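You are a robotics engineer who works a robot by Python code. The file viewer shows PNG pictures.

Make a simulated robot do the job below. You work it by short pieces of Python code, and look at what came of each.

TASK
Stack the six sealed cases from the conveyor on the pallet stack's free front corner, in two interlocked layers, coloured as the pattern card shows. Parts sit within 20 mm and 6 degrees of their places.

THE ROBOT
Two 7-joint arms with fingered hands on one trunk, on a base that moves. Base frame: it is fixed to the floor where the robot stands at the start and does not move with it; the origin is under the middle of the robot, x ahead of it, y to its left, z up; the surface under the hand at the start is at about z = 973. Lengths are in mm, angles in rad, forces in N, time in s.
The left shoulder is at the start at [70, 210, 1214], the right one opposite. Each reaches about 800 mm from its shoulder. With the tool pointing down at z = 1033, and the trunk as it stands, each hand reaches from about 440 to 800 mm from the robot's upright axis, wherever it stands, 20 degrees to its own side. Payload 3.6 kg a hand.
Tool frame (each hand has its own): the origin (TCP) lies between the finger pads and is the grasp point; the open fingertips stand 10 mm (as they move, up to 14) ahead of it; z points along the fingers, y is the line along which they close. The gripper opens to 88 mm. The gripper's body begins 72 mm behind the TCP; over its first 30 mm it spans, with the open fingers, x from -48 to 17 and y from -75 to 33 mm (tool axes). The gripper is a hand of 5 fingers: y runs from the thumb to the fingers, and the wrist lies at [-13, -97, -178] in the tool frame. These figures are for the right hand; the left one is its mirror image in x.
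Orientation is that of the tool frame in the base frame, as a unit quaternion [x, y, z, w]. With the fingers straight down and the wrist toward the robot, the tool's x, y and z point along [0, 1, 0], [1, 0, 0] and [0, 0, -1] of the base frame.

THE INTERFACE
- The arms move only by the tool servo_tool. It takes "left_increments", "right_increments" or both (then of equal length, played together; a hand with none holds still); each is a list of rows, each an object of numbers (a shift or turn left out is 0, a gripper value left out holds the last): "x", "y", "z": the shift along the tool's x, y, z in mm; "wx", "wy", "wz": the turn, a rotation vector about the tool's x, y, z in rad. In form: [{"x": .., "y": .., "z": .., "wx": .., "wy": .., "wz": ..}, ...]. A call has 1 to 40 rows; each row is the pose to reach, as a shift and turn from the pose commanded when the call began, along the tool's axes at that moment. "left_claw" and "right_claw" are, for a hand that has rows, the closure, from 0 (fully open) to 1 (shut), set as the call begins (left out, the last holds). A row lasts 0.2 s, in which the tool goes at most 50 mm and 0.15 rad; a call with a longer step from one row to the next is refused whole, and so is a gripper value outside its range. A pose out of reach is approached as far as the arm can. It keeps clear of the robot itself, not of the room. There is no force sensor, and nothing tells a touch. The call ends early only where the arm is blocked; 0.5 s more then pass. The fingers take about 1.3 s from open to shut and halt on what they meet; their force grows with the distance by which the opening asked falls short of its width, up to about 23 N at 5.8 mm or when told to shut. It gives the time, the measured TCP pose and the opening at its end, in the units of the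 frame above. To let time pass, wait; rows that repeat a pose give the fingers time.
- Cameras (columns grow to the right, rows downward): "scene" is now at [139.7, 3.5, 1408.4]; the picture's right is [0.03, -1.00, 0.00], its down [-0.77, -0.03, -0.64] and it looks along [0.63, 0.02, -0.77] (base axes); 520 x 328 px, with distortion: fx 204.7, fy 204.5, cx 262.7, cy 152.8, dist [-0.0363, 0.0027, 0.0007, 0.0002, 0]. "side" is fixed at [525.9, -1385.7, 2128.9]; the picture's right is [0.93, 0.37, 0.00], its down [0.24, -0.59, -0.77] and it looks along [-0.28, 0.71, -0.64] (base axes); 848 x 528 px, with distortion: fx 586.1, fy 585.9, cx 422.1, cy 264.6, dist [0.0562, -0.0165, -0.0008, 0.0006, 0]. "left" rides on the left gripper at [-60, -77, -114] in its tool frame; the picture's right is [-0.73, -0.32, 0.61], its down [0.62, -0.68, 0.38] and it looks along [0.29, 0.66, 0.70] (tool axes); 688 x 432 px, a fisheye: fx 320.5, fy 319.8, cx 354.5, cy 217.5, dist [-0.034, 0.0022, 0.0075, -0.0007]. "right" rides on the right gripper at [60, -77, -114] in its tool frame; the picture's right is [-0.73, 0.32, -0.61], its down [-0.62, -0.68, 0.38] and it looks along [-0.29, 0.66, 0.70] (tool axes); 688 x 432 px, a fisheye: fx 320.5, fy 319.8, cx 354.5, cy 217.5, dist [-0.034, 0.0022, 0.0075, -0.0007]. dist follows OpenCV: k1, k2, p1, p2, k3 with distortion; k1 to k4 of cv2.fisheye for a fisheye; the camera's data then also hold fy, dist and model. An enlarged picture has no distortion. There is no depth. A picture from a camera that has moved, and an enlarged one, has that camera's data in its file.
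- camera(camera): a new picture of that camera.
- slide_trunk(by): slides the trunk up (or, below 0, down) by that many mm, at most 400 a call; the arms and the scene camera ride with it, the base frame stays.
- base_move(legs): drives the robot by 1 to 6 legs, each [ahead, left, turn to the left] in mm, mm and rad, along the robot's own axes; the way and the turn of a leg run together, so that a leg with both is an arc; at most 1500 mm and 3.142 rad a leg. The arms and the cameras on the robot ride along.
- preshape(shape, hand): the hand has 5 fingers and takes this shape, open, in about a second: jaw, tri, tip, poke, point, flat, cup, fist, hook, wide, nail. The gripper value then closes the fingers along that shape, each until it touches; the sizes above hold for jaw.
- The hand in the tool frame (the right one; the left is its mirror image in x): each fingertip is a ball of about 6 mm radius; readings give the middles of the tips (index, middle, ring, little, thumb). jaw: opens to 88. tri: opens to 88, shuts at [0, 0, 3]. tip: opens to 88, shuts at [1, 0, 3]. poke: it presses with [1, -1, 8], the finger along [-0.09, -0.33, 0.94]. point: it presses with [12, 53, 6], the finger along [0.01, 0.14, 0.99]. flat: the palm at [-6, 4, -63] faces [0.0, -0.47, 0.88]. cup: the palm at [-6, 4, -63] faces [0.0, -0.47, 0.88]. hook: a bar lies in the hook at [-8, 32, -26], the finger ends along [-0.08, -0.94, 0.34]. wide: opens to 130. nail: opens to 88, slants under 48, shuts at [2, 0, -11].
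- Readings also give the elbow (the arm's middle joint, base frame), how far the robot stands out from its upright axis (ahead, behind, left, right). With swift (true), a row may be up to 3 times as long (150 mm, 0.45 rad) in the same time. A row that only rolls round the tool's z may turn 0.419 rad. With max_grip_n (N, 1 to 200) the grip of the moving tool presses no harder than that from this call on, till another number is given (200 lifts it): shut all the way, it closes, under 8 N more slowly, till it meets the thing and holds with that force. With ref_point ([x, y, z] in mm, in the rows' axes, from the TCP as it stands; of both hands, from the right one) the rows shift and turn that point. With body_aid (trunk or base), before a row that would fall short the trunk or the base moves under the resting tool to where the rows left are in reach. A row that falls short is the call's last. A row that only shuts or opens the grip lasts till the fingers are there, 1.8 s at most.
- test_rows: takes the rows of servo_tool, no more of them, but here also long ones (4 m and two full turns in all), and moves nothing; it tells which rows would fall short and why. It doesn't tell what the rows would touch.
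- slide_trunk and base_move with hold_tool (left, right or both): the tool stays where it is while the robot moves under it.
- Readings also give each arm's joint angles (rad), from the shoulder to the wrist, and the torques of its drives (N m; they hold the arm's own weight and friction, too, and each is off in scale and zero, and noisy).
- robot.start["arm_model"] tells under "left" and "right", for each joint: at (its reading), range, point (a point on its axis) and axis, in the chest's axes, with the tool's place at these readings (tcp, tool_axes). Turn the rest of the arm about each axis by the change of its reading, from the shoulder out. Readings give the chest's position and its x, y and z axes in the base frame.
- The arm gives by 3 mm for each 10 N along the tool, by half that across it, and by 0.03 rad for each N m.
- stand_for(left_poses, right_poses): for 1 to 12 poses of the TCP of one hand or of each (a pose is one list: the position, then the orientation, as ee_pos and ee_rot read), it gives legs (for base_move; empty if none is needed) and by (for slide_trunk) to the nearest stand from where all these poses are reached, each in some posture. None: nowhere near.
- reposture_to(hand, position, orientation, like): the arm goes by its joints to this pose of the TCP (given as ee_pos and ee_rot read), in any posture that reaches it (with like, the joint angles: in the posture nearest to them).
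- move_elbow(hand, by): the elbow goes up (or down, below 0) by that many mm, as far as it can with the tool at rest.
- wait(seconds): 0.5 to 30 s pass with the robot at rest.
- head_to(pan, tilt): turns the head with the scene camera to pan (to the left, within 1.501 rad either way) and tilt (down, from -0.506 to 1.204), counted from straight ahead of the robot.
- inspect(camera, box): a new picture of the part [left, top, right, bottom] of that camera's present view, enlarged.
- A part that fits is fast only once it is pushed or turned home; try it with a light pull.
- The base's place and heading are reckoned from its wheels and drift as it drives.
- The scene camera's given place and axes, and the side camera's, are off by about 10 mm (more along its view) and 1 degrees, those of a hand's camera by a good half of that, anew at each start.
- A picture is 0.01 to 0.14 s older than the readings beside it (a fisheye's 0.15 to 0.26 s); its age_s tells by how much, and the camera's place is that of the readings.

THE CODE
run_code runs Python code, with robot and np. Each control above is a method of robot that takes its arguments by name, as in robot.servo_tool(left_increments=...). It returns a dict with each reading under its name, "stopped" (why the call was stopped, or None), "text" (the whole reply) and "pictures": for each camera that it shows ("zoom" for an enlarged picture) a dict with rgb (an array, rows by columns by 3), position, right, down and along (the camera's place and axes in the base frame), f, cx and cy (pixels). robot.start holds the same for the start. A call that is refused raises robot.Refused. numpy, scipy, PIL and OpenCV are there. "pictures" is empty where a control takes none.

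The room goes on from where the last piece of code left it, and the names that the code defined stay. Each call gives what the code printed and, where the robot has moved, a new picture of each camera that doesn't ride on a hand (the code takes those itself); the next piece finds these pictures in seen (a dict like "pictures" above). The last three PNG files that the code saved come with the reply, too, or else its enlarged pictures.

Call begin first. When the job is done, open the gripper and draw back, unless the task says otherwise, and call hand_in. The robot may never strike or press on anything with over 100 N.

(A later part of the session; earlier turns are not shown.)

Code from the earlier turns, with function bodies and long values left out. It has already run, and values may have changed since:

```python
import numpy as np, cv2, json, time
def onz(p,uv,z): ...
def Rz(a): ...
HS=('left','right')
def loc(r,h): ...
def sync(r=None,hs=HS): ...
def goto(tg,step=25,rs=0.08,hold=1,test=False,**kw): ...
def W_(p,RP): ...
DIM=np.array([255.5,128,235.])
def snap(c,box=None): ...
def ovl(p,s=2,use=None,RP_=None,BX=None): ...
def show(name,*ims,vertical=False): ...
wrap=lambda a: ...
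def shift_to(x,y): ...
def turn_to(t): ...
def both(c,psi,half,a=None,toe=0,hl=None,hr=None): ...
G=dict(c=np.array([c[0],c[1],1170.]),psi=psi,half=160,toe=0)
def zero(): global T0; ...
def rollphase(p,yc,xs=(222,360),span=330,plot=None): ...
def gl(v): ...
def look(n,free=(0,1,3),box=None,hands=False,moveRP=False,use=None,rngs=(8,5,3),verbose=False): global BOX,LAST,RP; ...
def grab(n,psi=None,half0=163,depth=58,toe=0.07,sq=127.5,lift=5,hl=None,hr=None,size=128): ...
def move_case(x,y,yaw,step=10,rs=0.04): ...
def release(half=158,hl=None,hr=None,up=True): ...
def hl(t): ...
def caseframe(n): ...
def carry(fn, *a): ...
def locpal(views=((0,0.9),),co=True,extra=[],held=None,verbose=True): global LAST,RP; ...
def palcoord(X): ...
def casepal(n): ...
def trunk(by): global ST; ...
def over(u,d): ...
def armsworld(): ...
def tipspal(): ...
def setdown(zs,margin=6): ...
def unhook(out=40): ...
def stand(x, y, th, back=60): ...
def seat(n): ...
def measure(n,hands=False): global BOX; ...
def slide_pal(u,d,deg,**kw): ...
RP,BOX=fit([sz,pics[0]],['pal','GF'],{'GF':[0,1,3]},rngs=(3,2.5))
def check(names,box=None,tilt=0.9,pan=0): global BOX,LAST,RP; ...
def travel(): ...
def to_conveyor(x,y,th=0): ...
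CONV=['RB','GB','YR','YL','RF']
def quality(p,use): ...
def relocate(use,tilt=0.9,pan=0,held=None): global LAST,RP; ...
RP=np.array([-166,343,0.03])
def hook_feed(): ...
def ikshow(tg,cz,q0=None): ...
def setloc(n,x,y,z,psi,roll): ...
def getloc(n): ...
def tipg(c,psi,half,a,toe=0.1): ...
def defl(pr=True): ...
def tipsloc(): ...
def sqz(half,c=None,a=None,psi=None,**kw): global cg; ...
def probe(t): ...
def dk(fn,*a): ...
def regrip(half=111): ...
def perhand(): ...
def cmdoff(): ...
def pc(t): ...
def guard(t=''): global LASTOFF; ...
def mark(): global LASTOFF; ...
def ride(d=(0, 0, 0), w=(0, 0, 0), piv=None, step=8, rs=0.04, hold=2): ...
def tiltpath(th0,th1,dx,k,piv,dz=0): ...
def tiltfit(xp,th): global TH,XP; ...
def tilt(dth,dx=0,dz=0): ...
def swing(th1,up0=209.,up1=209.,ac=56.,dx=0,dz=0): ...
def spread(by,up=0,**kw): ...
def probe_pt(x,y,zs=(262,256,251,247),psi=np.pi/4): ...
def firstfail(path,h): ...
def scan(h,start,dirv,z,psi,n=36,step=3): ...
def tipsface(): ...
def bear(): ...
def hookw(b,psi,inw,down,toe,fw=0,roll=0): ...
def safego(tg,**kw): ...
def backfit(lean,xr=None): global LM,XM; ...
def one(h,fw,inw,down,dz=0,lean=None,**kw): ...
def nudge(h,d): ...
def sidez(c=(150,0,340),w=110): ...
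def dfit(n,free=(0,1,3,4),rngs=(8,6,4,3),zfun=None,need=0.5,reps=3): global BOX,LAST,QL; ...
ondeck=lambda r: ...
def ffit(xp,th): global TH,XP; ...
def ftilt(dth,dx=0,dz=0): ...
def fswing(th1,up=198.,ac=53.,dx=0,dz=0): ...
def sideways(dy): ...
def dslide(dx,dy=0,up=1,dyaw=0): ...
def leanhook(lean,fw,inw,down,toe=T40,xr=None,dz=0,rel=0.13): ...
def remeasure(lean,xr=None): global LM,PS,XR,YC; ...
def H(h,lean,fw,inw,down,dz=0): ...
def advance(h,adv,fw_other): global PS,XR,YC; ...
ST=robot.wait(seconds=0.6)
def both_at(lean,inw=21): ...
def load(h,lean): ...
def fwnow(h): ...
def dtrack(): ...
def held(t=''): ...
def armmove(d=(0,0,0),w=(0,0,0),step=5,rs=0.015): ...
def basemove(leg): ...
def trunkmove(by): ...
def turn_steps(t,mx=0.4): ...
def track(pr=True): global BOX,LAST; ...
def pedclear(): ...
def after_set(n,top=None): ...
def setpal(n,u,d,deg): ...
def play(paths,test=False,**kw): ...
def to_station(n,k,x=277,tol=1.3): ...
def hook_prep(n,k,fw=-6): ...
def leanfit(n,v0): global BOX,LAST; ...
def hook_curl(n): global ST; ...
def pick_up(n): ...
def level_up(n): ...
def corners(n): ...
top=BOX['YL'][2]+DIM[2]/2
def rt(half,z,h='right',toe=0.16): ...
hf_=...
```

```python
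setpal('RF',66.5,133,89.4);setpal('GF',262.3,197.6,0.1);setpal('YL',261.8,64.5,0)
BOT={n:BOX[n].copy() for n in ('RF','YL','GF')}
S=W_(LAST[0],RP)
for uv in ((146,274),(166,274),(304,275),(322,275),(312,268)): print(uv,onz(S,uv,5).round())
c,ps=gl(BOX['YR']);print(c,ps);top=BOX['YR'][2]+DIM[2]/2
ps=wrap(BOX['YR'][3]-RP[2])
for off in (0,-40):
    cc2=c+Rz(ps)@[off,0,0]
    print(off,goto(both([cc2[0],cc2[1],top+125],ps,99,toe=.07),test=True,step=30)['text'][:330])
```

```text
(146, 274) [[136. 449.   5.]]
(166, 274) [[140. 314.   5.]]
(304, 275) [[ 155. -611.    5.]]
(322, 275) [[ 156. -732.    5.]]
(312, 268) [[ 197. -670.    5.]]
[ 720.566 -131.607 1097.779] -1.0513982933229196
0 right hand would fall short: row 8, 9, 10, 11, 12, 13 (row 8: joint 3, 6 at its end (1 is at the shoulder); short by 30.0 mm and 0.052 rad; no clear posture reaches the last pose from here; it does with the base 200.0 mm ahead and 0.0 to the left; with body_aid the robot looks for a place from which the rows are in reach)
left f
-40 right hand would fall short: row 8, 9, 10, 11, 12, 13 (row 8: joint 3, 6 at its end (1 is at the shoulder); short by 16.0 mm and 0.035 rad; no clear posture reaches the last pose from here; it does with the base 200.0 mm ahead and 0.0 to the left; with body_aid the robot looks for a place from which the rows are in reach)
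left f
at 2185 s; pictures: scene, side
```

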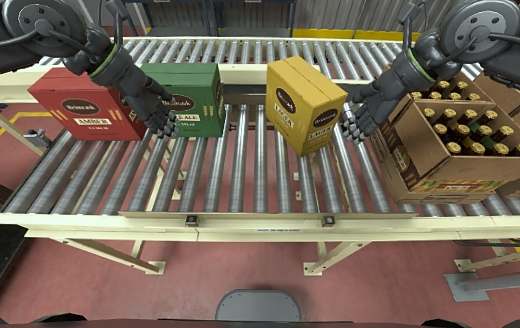

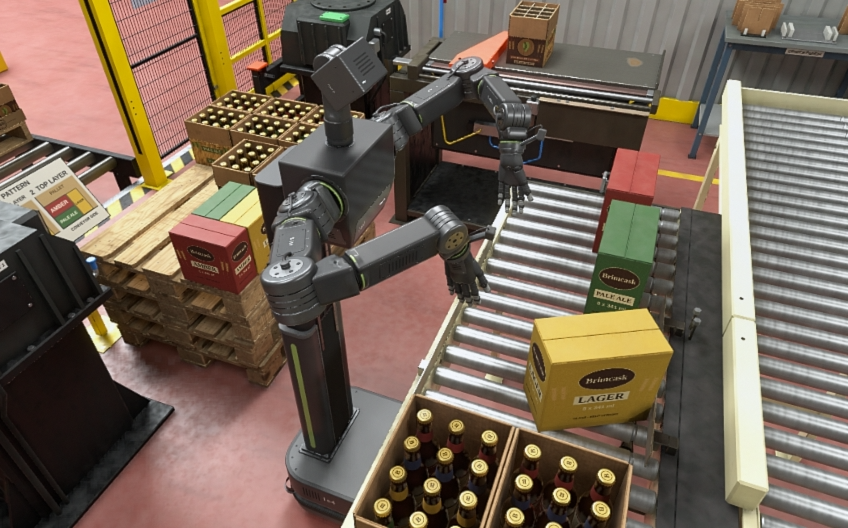

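```python
shift_to(-65,-360);sync();relocate(CONV);print(look('YR'))
c,_=gl(BOX['YR']);ps=wrap(BOX['YR'][3]-RP[2]);print(c,ps)
for off in (0,-40):
    cc2=c+Rz(ps)@[off,0,0]
    print(off,goto(both([cc2[0],cc2[1],top+125],ps,99,toe=.07),test=True,step=30)['text'][:330])
```

```text
drive None odo step [ 99.5 -49.1] 0.003 RP [ -67.039 -360.333    0.005]
located [ -66.894 -359.985    0.004] was [ -67.039 -360.333    0.005] quality 0.86
[ 554.046 -441.909 1097.779    0.523    0.       0.   ]
[ 620.596  -84.495 1097.779] 0.5183863816292051
0 right hand would fall short: row 7, 8, 9 (row 7: joint 3, 6 at its end (1 is at the shoulder); short by 18.0 mm and 0.052 rad; no clear posture reaches the last pose from here; it does with the base 100.0 mm ahead and 0.0 to the left; it does with the tool turned by [0.175, -0.14, -0.471] rad about the base axes; with body_aid t
-40 right hand would fall short: row 7, 8, 9 (row 7: joint 3, 6 at its end (1 is at the shoulder); short by 3.0 mm and 0.017 rad; no clear posture reaches the last pose from here; it does with the base 100.0 mm ahead and 0.0 to the left; it does with the tool turned by [0.087, -0.07, -0.244] rad about the base axes; with body_aid th
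at 2189 s; pictures: scene, side, 3094_zoom.png
```

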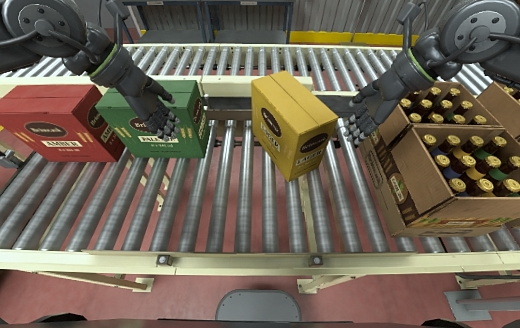

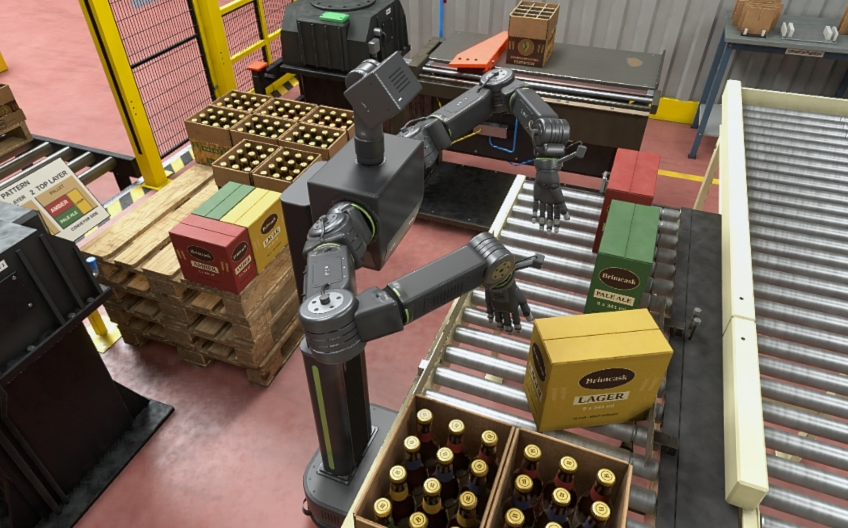

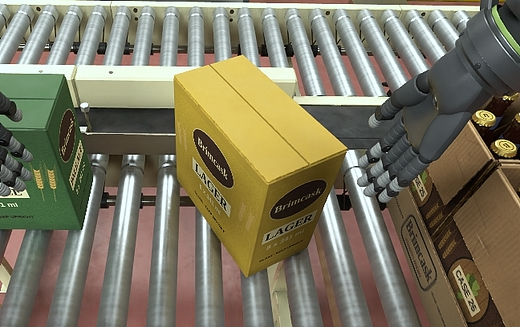

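```python
for a in (1.3,1.2,1.1):
  for z in (top+120,top-52):
    cc2=c+Rz(ps)@[-10,0,0]
    print(a,z,goto(both([cc2[0],cc2[1],z],ps,99,a=a,toe=.07),test=True,step=30)['text'][:120])
```

```text
1.3 1334.8760898292715 every row is in reach
left fingertips at the last pose, as now bent (base frame): [[498.0, -136.0, 1256.0], [487.0, -147
1.3 1162.8760898292715 every row is in reach
left fingertips at the last pose, as now bent (base frame): [[498.0, -136.0, 1084.0], [487.0, -147
1.2 1334.8760898292715 every row is in reach
left fingertips at the last pose, as now bent (base frame): [[504.0, -130.0, 1260.0], [493.0, -141
1.2 1162.8760898292715 every row is in reach
left fingertips at the last pose, as now bent (base frame): [[504.0, -130.0, 1088.0], [494.0, -141
1.1 1334.8760898292715 every row is in reach
left fingertips at the last pose, as now bent (base frame): [[509.0, -125.0, 1265.0], [500.0, -134
1.1 1162.8760898292715 every row is in reach
left fingertips at the last pose, as now bent (base frame): [[509.0, -125.0, 1093.0], [500.0, -134
at 2189 s; pictures: scene, side
```

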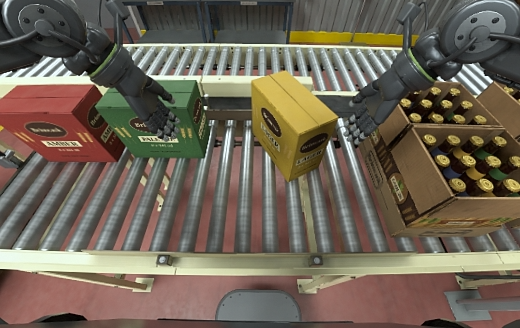

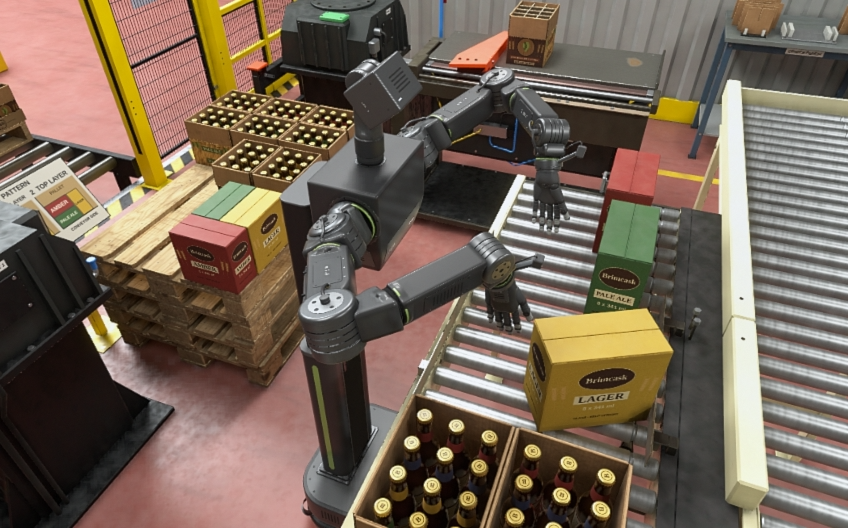

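```python
A_=1.28
ok=grab('YR',psi=ps,sq=126,lift=5,depth=54,size=64);print(ok);pc('grab')
print(look('YR'))
if ok:
    ok=move_case(450,-410,0.75);print(look('YR'));armsworld()
if ok:
    ok=move_case(380,-380,1.02);print(look('YR'));armsworld()
```

```text
grab N [35.2, 27.1] Fz [8.9, 12.3] give [ 1.5 10.1 -3. ] t 2200.1
True
    grab l real [  5.5 -11.9   3.4] mine [  4.4 -10.9   2.4] | r real [-4.6 10.7  0.5] mine [-4.6 10.9  0.8] N [35.2, 27.1] t 2200.1
[ 554.393 -442.142 1097.779    0.522    0.       0.   ]
   moved N [24.9, 36.9] Fz [3.9, 7.4] give [ 1.3  9.7 -2. ] t 2203.3
[ 455.528 -412.748 1097.779    0.755    0.       0.   ]
left elbow [ 311.  -95. 1428.] wrist [ 320. -358. 1300.]
right elbow [ 287. -702. 1439.] wrist [ 495. -548. 1302.]
   moved N [20.5, 36.0] Fz [-3.2, 5.3] give [-0.3 10.  -0.9] t 2206.1
[ 378.162 -380.536 1097.779    1.031    0.       0.   ]
left elbow [ 313. -122. 1448.] wrist [ 234. -363. 1301.]
right elbow [ 290. -690. 1451.] wrist [ 454. -498. 1303.]
at 2206 s; pictures: scene, side, 3114_zoom.png, 3118_zoom.png, 3122_zoom.png
```

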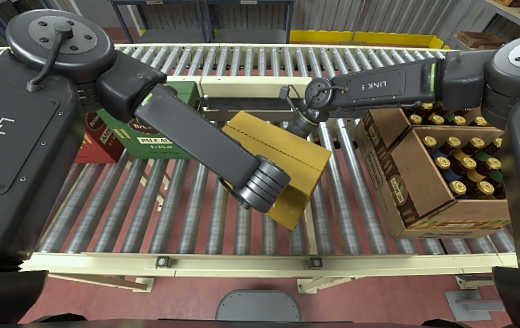

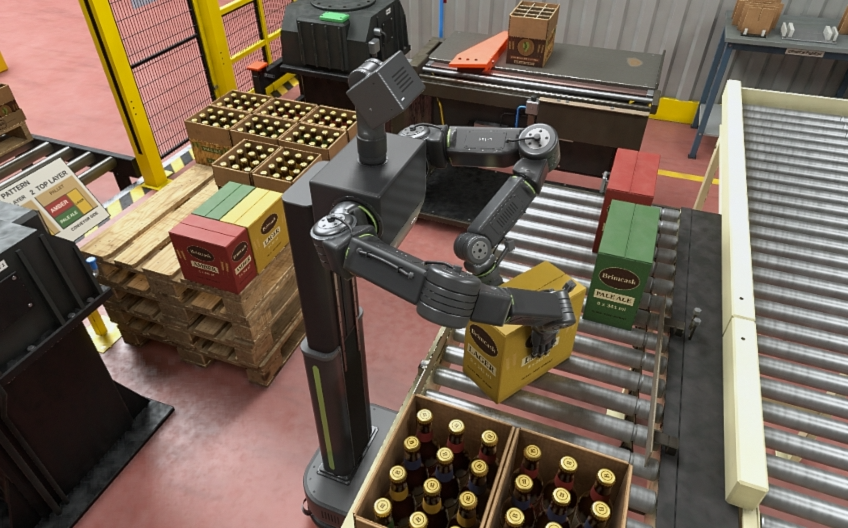

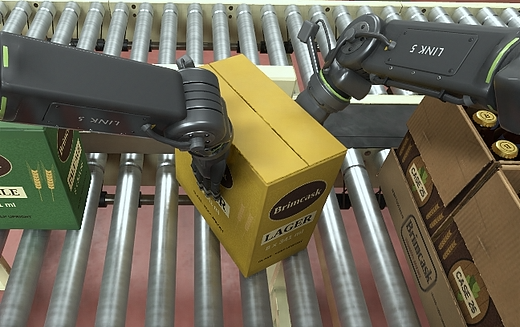

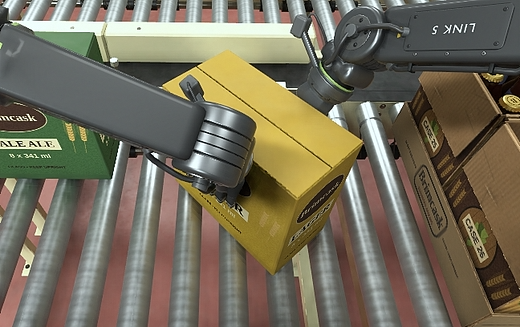

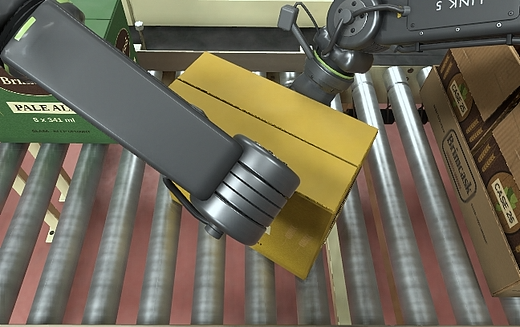

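```python
release(up=False);print(ST['stopped'])
up=both([G['c'][0],G['c'][1],top+122],G['psi'],96,toe=.07)
print(goto(up,test=True,step=20)['text'][:400])
```

```text
None
every row is in reach
left fingertips at the last pose, as now bent (base frame): [[286.0, -140.0, 1260.0], [278.0, -153.0, 1244.0], [271.0, -172.0, 1246.0], [261.0, -194.0, 1262.0], [282.0, -125.0, 1302.0]]
right fingertips at the last pose, as now bent (base frame): [[450.0, -194.0, 1258.0], [444.0, -208.0, 1242.0], [438.0, -227.0, 1246.0], [433.0, -251.0, 1260.0], [457.0, -184.0, 1301.0]]
at 2210 s; pictures: scene, side
```

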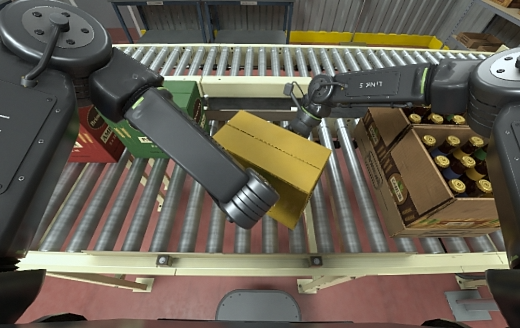

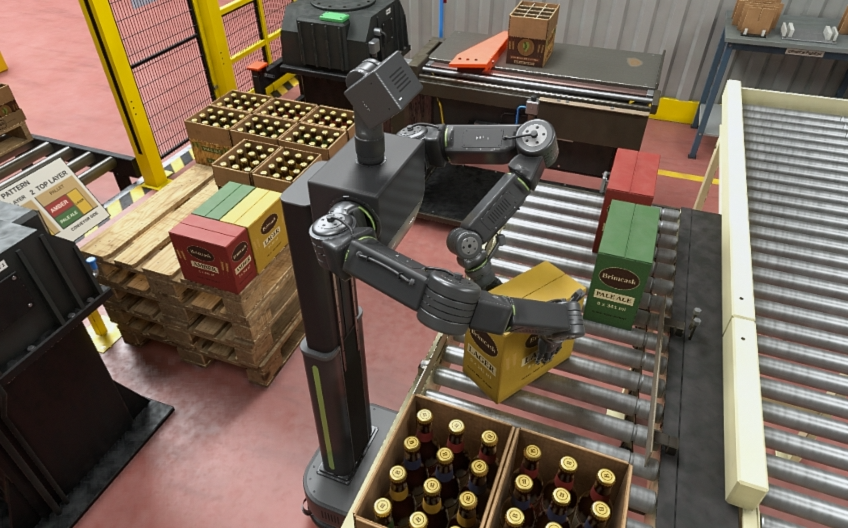

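```python
safego(up,step=20,rs=0.08);sync();A_=1.5
safego(both([440,0,1348],0,190,a=1.4,toe=0.05),step=25,rs=0.08);sync()
shift_to(-135,-290);sync();relocate(CONV);print(look('YR'))
c,ps=gl(BOX['YR']);print(c,ps)
tr=goto(both([c[0],c[1],top+125],ps,163,toe=.07),test=True,step=30)['text'];print(tr[:200]);assert tr.startswith('every')
ok=grab('YR',sq=126,lift=5);pc('grab');print(look('YR'))
if ok: ok=move_case(320,-250,1.575);print(look('YR'))
```

```text
drive None odo step [-67.9  72. ] 0.0 RP [-135.047 -288.306    0.004]
located [-135.983 -289.15     0.004] was [-135.047 -288.306    0.004] quality 0.84
[ 377.812 -381.178 1097.779    1.022    0.       0.   ]
[ 513.378  -94.325 1097.779] -0.5528682297227103
every row is in reach
left fingertips at the last pose, as now bent (base frame): [[420.0, -56.0, 1255.0], [404.0, -46.0, 1244.0], [385.0, -40.0, 1250.0], [368.0, -32.0, 1271.0], [443.0, -54.0, 1293.0
   grab N [26.9, 25.6] Fz [9.8, 9.3] give [ 1.7 10.  -4.2] t 2230.9
    grab l real [ -6.6 -11.4   1.6] mine [ -6.7 -10.7   1.4] | r real [5.5 7.7 3.6] mine [4.1 9.2 4.3] N [26.9, 25.6] t 2230.9
[ 377.802 -381.078 1097.779    1.025    0.       0.   ]
   moved N [30.5, 25.5] Fz [-4.4, 9.7] give [ 3.7 10.4 -2. ] t 2234.9
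[ 326.538 -255.497 1097.779    1.551    0.       0.   ]
at 2235 s; pictures: scene, side, 3139_zoom.png, 3150_zoom.png, 3154_zoom.png
```

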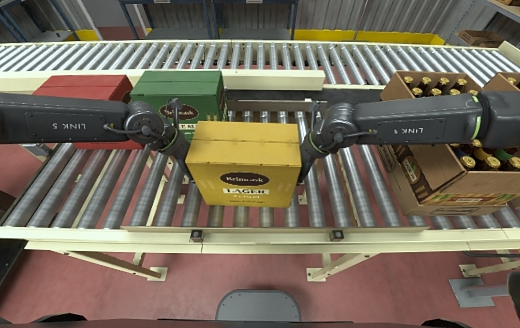

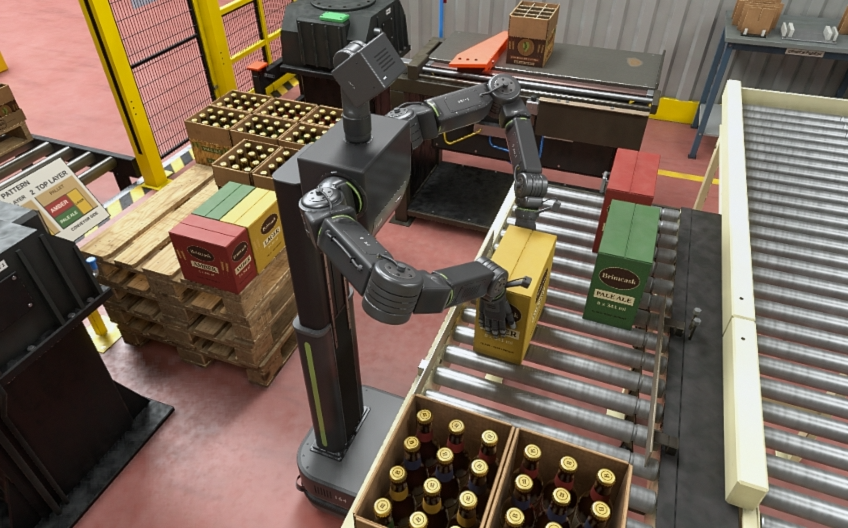

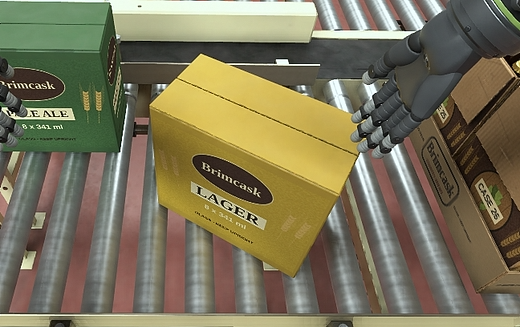

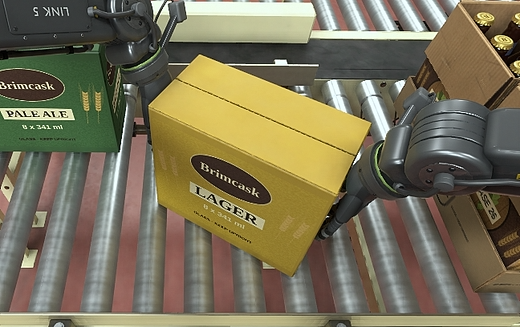

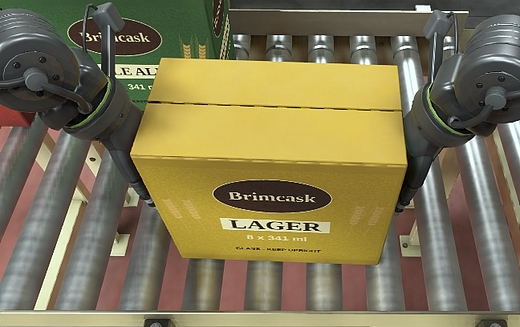

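```python
print(rollphase(LAST[0],-250))
ok=to_station('YR',9);print(ok,BOX['YR'].round(3))
release(up=False)
up=both([G['c'][0],G['c'][1],top+130],G['psi'],160,toe=.07)
safego(up,step=22,rs=0.08);sync()
print([ (np.array(ST[h+'_fingertips'])@loc(ST,h)[1].T+loc(ST,h)[0])[:,2].min().round() for h in HS])
shift_to(-162,-231);sync();relocate(CONV);print(look('YR'));print(rollphase(LAST[0],-231))
```

```text
[(-33, -3.1, 14), (-112, -2.5, 28), (-191, -1.6, 30), (-271, -1.5, 31), (-350, -0.9, 29), (-429, 0.3, 16), (-508, 0.4, 19)]
   moved N [33.8, 24.7] Fz [-9.3, 8.3] give [ 3.4  9.8 -1.5] t 2237.1
[ 275.812 -227.628 1097.779    1.571    0.       0.   ]
   moved N [44.0, 16.0] Fz [-9.5, 9.2] give [ 3.5 10.  -1.5] t 2238.3
[ 275.588 -228.443 1097.779    1.57     0.       0.   ] preload was 1.3
   moved N [42.9, 16.5] Fz [-7.1, 9.0] give [ 2.9 10.8 -1.3] t 2239.5
[ 275.317 -228.006 1097.779    1.577    0.       0.   ] preload was -4.7
   moved N [41.8, 19.4] Fz [-7.7, 7.8] give [ 2.8 10.4 -1.1] t 2240.7
[ 275.187 -228.154 1097.779    1.578    0.       0.   ] preload was -5.4
   moved N [44.4, 18.1] Fz [-7.3, 8.7] give [ 2.7 10.9 -1.5] t 2241.9
[ 275.25  -227.97  1097.779    1.578    0.       0.   ] preload was -3.7
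   moved N [40.6, 19.2] Fz [-7.2, 9.0] give [ 2.9 10.4 -1.1] t 2243.1
[ 275.16  -228.024 1097.779    1.578    0.       0.   ] preload was -5.3
   moved N [42.7, 17.0] Fz [-6.9, 10.0] give [ 3.  10.6 -1.3] t 2244.2
[ 275.254 -228.132 1097.779    1.578    0.       0.   ] preload was -4.1
False [ 275.254 -228.132 1097.779    1.578    0.       0.   ]
[np.float64(1248.0), np.float64(1248.0)]
drive None odo step [-25.2  62.9] -0.01 RP [-161.448 -226.33    -0.006]
located [-160.901 -227.96    -0.003] was [-161.448 -226.33    -0.006] quality 0.84
[ 275.45  -228.577 1097.779    1.581    0.       0.   ]
[(46, 0.4, 13), (-33, -2.4, 24), (-508, -0.5, 21)]
at 2255 s; pictures: scene, side, 3184_zoom.png, 3189_zoom.png, 3200_zoom.png
```

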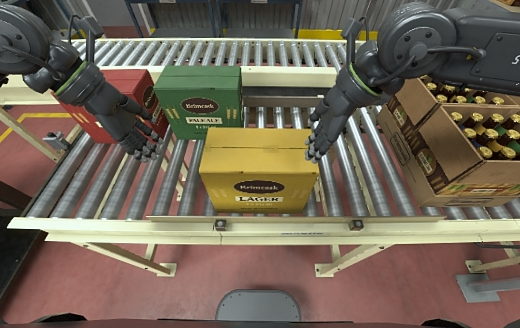

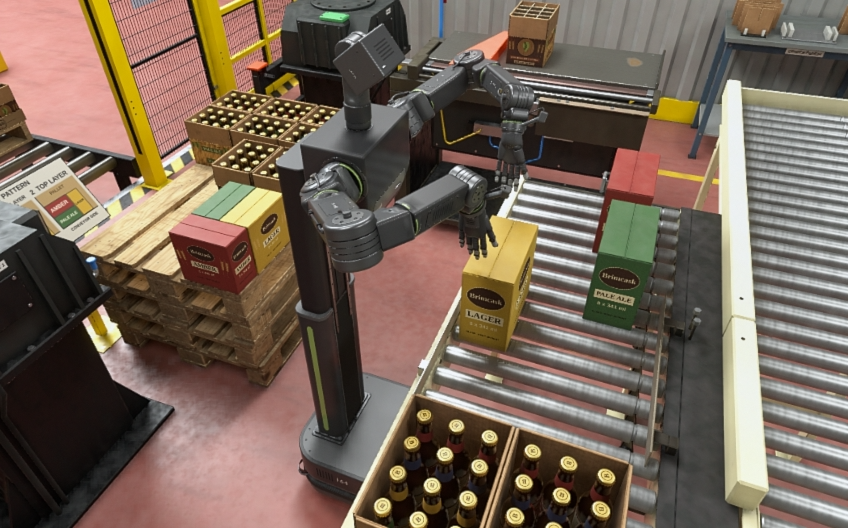

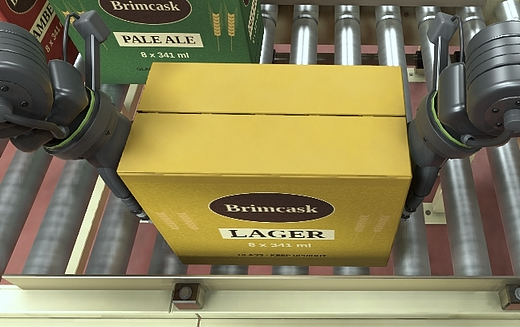

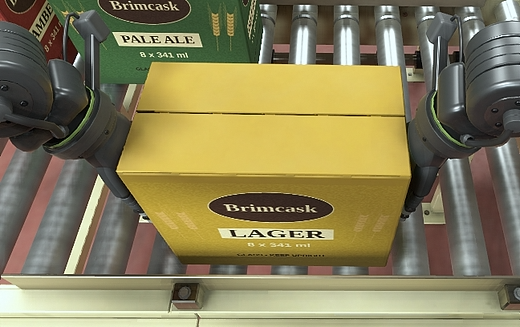

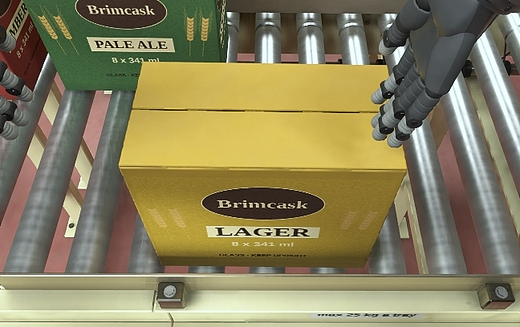

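```python
ok=grab('YR',sq=126,lift=6);print(look('YR'))
for i in range(6):
    v=BOX['YR'].copy();dy=-231.7-v[1]
    if abs(dy)<1.0: break
    o=cmdoff();pre=(o['left'][0][1]+o['right'][0][1])/2
    move_case(v[0],v[1]+dy+(np.sign(dy)*2 if i==0 else 0),1.576);print(look('YR'),'pre %.1f'%pre)
release(up=False)
up=both([G['c'][0],G['c'][1],top+130],G['psi'],190,toe=.07)
safego(up,step=22,rs=0.08);sync();print(look('YR'))
```

```text
grab N [29.5, 24.4] Fz [14.2, 12.0] give [ 1.5  8.4 -2.6] t 2264.0
[ 275.816 -228.755 1097.779    1.585    0.       0.   ]
   moved N [34.6, 26.2] Fz [14.9, 8.7] give [ 0.9 10.5 -3. ] t 2265.2
[ 276.145 -231.528 1097.779    1.576    0.       0.   ] pre -2.0
[ 276.34  -231.623 1097.779    1.575    0.       0.   ]
at 2271 s; pictures: scene, side, 3210_zoom.png, 3215_zoom.png, 3222_zoom.png
```

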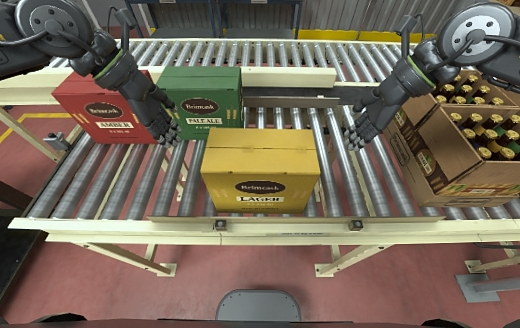

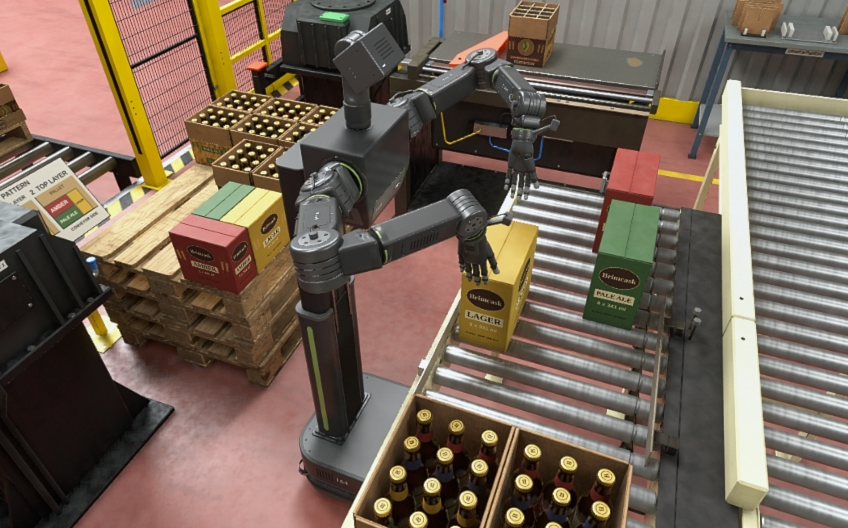

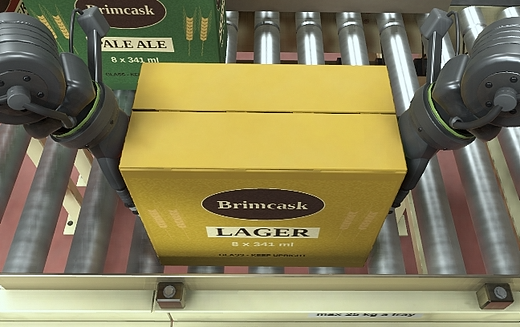

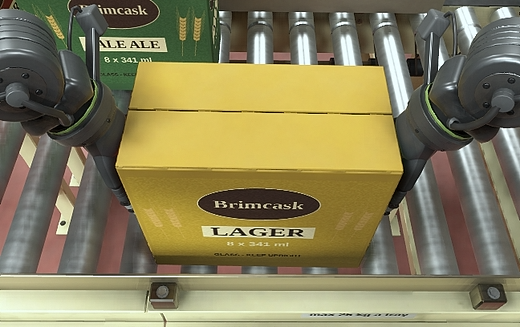

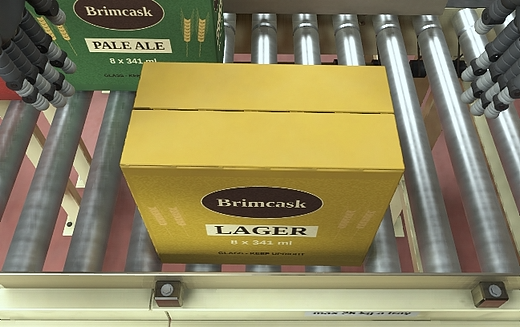

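```python
hook_prep('YR',9,fw=-5);armsworld()
ok=hook_feed();print(ok)
s=snap('scene',[120,90,400,260]);show('a.png',s['rgb'])
```

```text
start N [-0.0, 0.0] Fz [0.0, 0.0] give [-0.7  0.5 -0.1] 
      l in [-23. -21. -27. -37. -36.] down [-18.  -7. -14. -33. -64.] fw [ 1. 54.] | r in [-23. -15. -22. -33. -33.] down [-16. -10. -17. -35. -64.] fw [-3. 51.]
left elbow [  71.  229. 1333.] wrist [ 265.   90. 1163.]
right elbow [  72. -695. 1331.] wrist [ 264. -553. 1163.]
tau -8 N [0.7, 2.0] Fz [-2.5, -0.4] give [-0.9  1.1  1.2] 
      l in [-17. -15. -21. -31. -30.] down [-13.  -2.  -8. -28. -59.] fw [ 1. 54.] | r in [-17. -10. -16. -27. -27.] down [ -9.  -3. -10. -28. -57.] fw [-3. 50.]
tau 0 N [-0.2, 0.3] Fz [2.6, 2.8] give [ 0.3  0.7 -0.5] 
      l in [-12.  -7. -15. -25. -24.] down [ -6.   3.  -2. -21. -52.] fw [ 2. 55.] | r in [-12.  -4. -10. -21. -22.] down [ -0.   6.  -1. -19. -48.] fw [-2. 51.]
tau 7 N [0.2, 0.5] Fz [-1.7, 1.9] give [0.8 1.1 0.1] 
      l in [ -9.  -2.  -9. -21. -19.] down [  1.   8.   3. -16. -47.] fw [ 2. 56.] | r in [ -8.  -1.  -7. -18. -18.] down [  4.  10.   3. -15. -44.] fw [-2. 52.]
tau 14 N [-0.9, 1.1] Fz [-4.7, -0.3] give [ 0.3 -1.   0.8] 
      l in [ -3.   5.  -3. -13. -12.] down [  7.  14.   8. -11. -42.] fw [ 1. 54.] | r in [ -2.   4.  -0. -12. -12.] down [  8.  15.   9. -10. -40.] fw [-1. 52.]
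tau 20 N [-2.1, -0.7] Fz [-3.3, 0.2] give [ 0.5 -0.6  1.3] 
      l in [  2.   8.   3. -10.  -9.] down [ 12.  21.  14.  -5. -36.] fw [ 2. 56.] | r in [  0.   6.   3. -10. -11.] down [ 11.  19.  12.  -8. -37.] fw [-2. 51.]
tau 24 N [-1.8, -0.9] Fz [-6.0, 1.2] give [-0.  -0.7  1.9] 
      l in [  3.   8.   5.  -8. -10.] down [ 14.  23.  12.  -3. -33.] fw [ 1. 55.] | r in [ 5. 10.  5. -7. -7.] down [ 15.  23.  16.  -4. -33.] fw [-1. 51.]
tau 27 N [-0.9, 0.3] Fz [-12.7, -3.6] give [-0.6  0.   2.8] 
      l in [ 4.  8.  4. -7. -9.] down [ 15.  24.  16.  -2. -34.] fw [ 3. 55.] | r in [ 7. 10.  6. -5. -8.] down [ 17.  26.  19.  -1. -31.] fw [-3. 51.]
True
at 2291 s; pictures: scene, side, a.png
```

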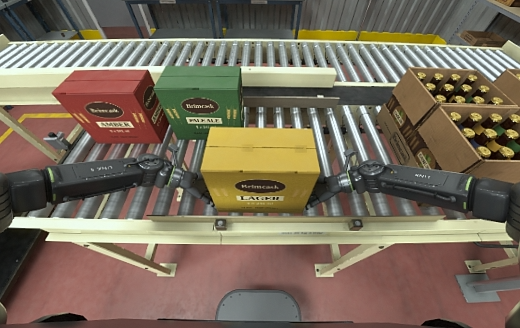

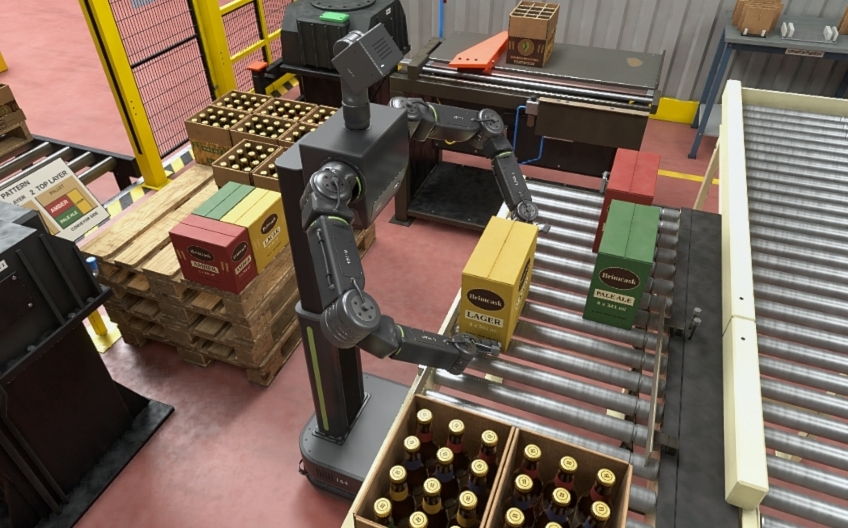

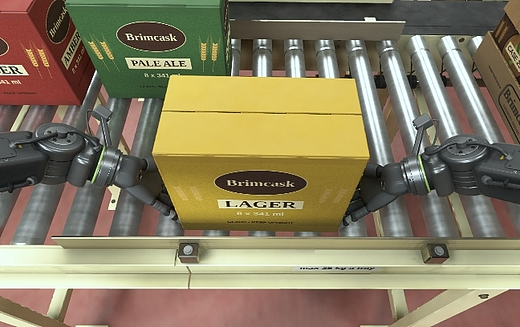

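```python
q=hook_curl('YR')
show('a.png',ovl(LAST[1],2,use=['YR']));show('b.png',np.hstack([ovl(LAST[2],1,use=['YR']),ovl(LAST[3],1,use=['YR'])]))
```

```text
preload N [5.7, 6.4] Fz [-3.0, 1.7] give [0.4 3.6 1.5] 
      l in [ 6. 13.  6. -5. -8.] down [ 14.  20.  13.  -4. -33.] fw [ 2. 56.] | r in [ 8. 10.  8. -5. -8.] down [ 13.  25.  16.  -3. -33.] fw [-2. 51.]
wide N [0.2, 2.2] Fz [-5.6, -3.8] give [1.3 1.2 1.8] 
      l in [ 19.  20.  17.  -5. -11.] down [  -5.   -7.   -3.   -4. -143.] fw [ 2. 10.] | r in [21. 23. 19. -2. -8.] down [  -1.   -4.    2.   -0. -140.] fw [-1.  8.]
[ 252.971 -232.552 1106.537    1.615   -0.166    0.   ] quality [0.96, 0.87, 0.92, 0.72]
l in [ 20.  20.  16.  -6. -11.] down [   8.    4.    5.    2. -129.] fw [ 19.   5.  -9. -24.  36.] toe 39.1 x [ 0.986 -0.044 -0.163]
r in [21. 23. 20. -1. -8.] down [  10.    5.    8.    3. -128.] fw [  6.  -7. -20. -38.  23.] toe 39.0 x [ 0.987 -0.038 -0.159]
at 2295 s; pictures: scene, side, a.png, b.png
```

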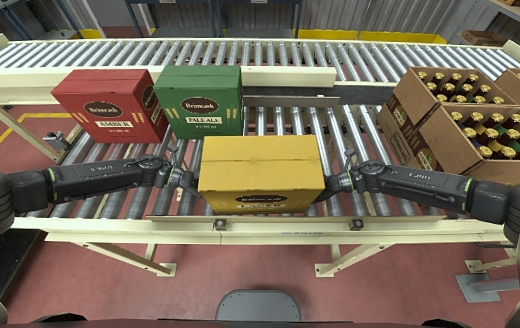

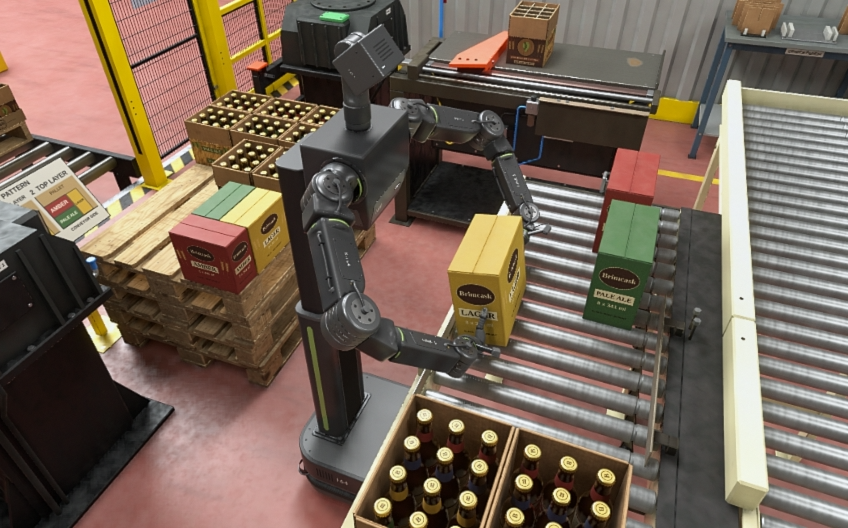

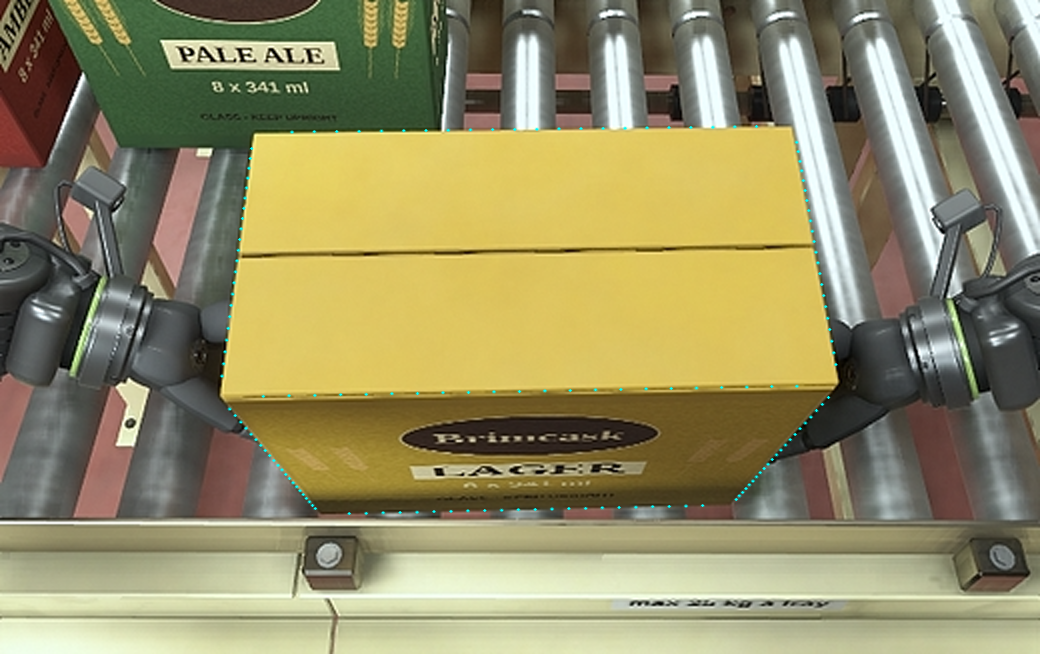

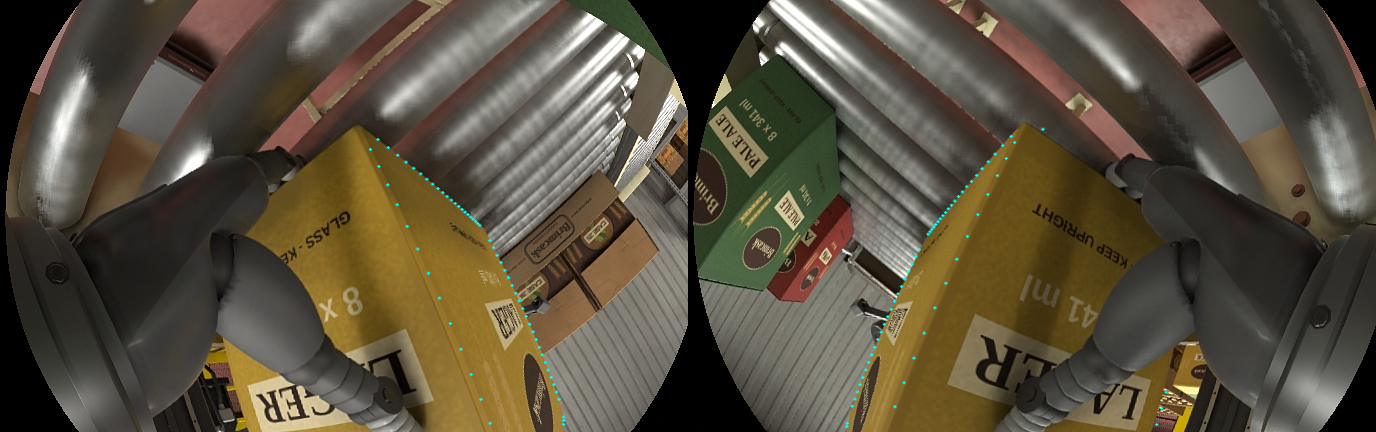

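```python
pick_up('YR')
show('a.png',ovl(LAST[1],2,use=['YR']))
```

```text
snug1 N [10.7, 10.2] Fz [-2.9, -2.9] give [0.6 4.7 1.3] t 2296.5
   snug2 N [20.5, 18.7] Fz [-5.7, -1.9] give [0.6 8.4 1.5] t 2297.7
   snug3 N [25.3, 23.9] Fz [-7.1, -2.6] give [ 0.2 10.   1. ] t 2298.7
   arms [[-3.0, -10.0, 7.0], [-2.0, 10.0, 9.0]]
   up N [24.8, 21.5] Fz [22.8, 25.9] give [ 1.6 11.2 -7.2] t 2300.9
case bottom [ 435.1   -2.6 1003.7] yaw 0.051 lean -0.119 tilt -0.010 rel [ 1.  -0.8  8.2] [-0.001 -0.146  0.054] quality [0.98, 1.0, 0.92, 0.55]
l in [18. 20. 16. -3. -7.] down [   8.    7.    5.    1. -131.] fw [ 18.   4.  -9. -24.  36.] toe 37.4 x [ 0.988 -0.045 -0.145]
r in [20. 22. 18. -1. -4.] down [  10.    8.    5.    3. -130.] fw [  6.  -9. -22. -39.  22.] toe 36.7 x [ 0.988 -0.049 -0.145]
at 2301 s; pictures: scene, side, a.png
```

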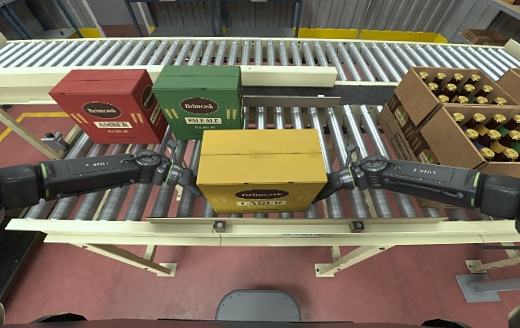

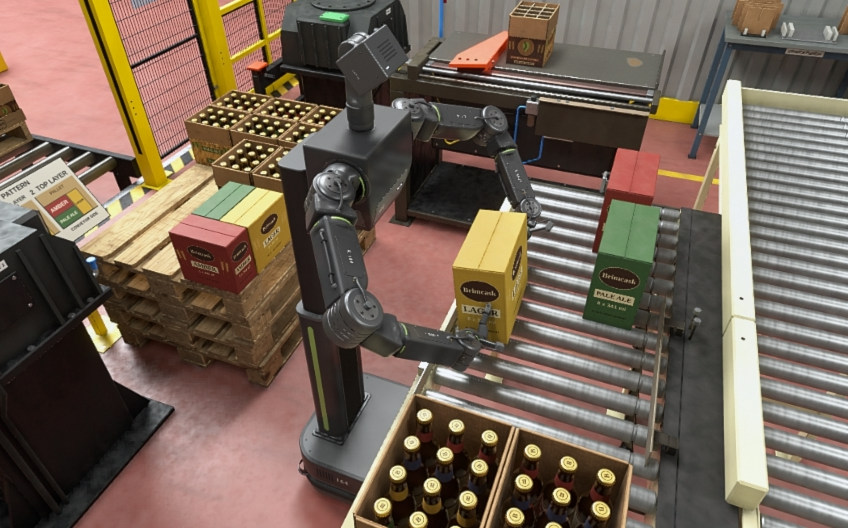

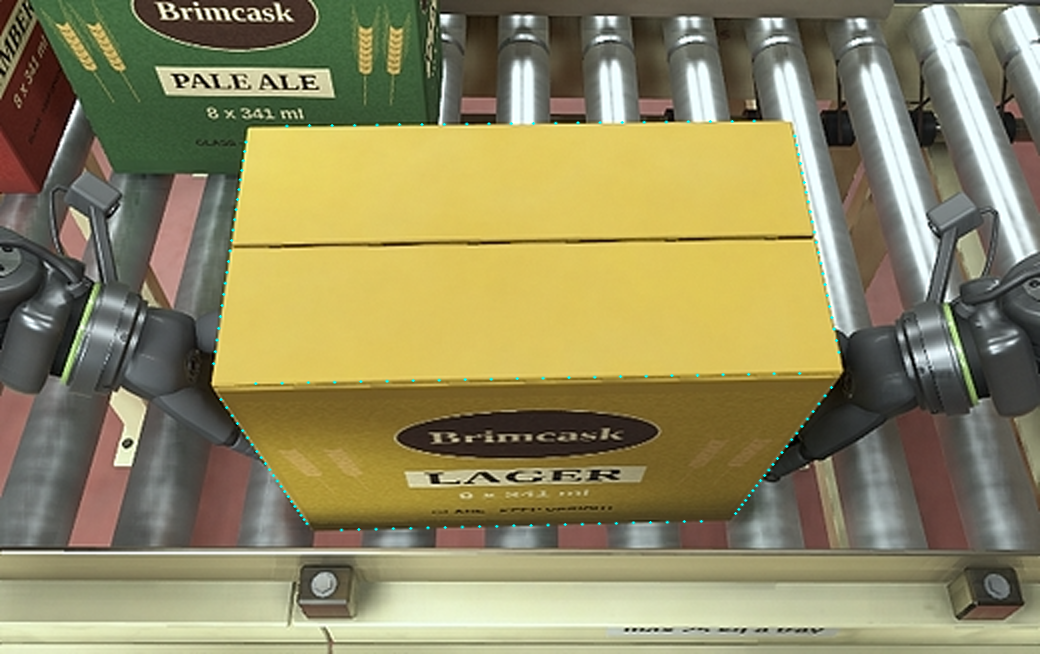

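```python
level_up('YR')
CONV.remove('YR')
b,Rg=caseframe('YR');assert b[2]>1060
basemove([-185,0,0]);track()
```

```text
arms [[-2.0, -11.0, 8.0], [-2.0, 10.0, 10.0]]
   upright N [26.2, 24.1] Fz [22.5, 21.5] give [ 1.4 11.  -8.9] t 2303.1
case bottom [ 434.7   -2.6 1032.8] yaw 0.053 lean -0.032 tilt -0.005 rel [ 0.5 -1.1  9. ] [-0.006 -0.142  0.053] quality [0.92, 1.0, 0.79, 0.55]
l in [19. 20. 16. -4. -8.] down [   9.    8.    5.    2. -130.] fw [ 18.   5.  -9. -24.  36.] toe 37.4 x [ 0.988 -0.054 -0.142]
r in [19. 22. 19. -0. -3.] down [   8.    9.    8.    3. -129.] fw [  7.  -9. -22. -39.  22.] toe 36.5 x [ 0.989 -0.044 -0.141]
   arms [[-3.0, -10.0, 8.0], [-4.0, 10.0, 8.0]]
case bottom [ 436.8   -1.7 1081.2] yaw 0.060 lean -0.045 tilt -0.006 rel [1.1 0.5 8.7] [ 0.006 -0.156  0.056] quality [0.87, 0.99, 0.36, 0.47]
l in [21. 22. 17. -2. -5.] down [  10.    8.    8.    2. -127.] fw [ 17.   4. -10. -22.  35.] toe 37.5 x [ 0.986 -0.062 -0.158]
r in [18. 21. 18. -2. -5.] down [   7.    7.    6.    1. -130.] fw [  6.  -9. -23. -38.  21.] toe 36.7 x [ 0.987 -0.051 -0.153]
drive None odo step [-185.2   -7.4] 0.01 RP [-346.088 -234.825    0.007]
    base offs [[-4.0, -10.0, 9.0], [-4.0, 11.0, 10.0]] N [30.4, 27.4] Fz [23.3, 23.1] t 2307.9
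case bottom [ 435.5   -0.  1080.5] yaw 0.049 lean -0.050 tilt -0.005 rel [-0.8  0.3  8.8] [ 0.002 -0.164  0.058] quality [0.94, 0.99, 0.74, 0.42]
l in [19. 21. 17. -3. -4.] down [  12.    9.    7.    2. -127.] fw [ 19.   6.  -8. -20.  40.] toe 37.2 x [ 0.985 -0.062 -0.164]
r in [17. 20. 17. -2. -5.] down [  11.    8.    6.    1. -129.] fw [  7.  -8. -21. -36.  26.] toe 36.6 x [ 0.986 -0.048 -0.162]
at 2308 s; pictures: scene, side, 3277_zoom.png, 3285_zoom.png, 3292_zoom.png
```

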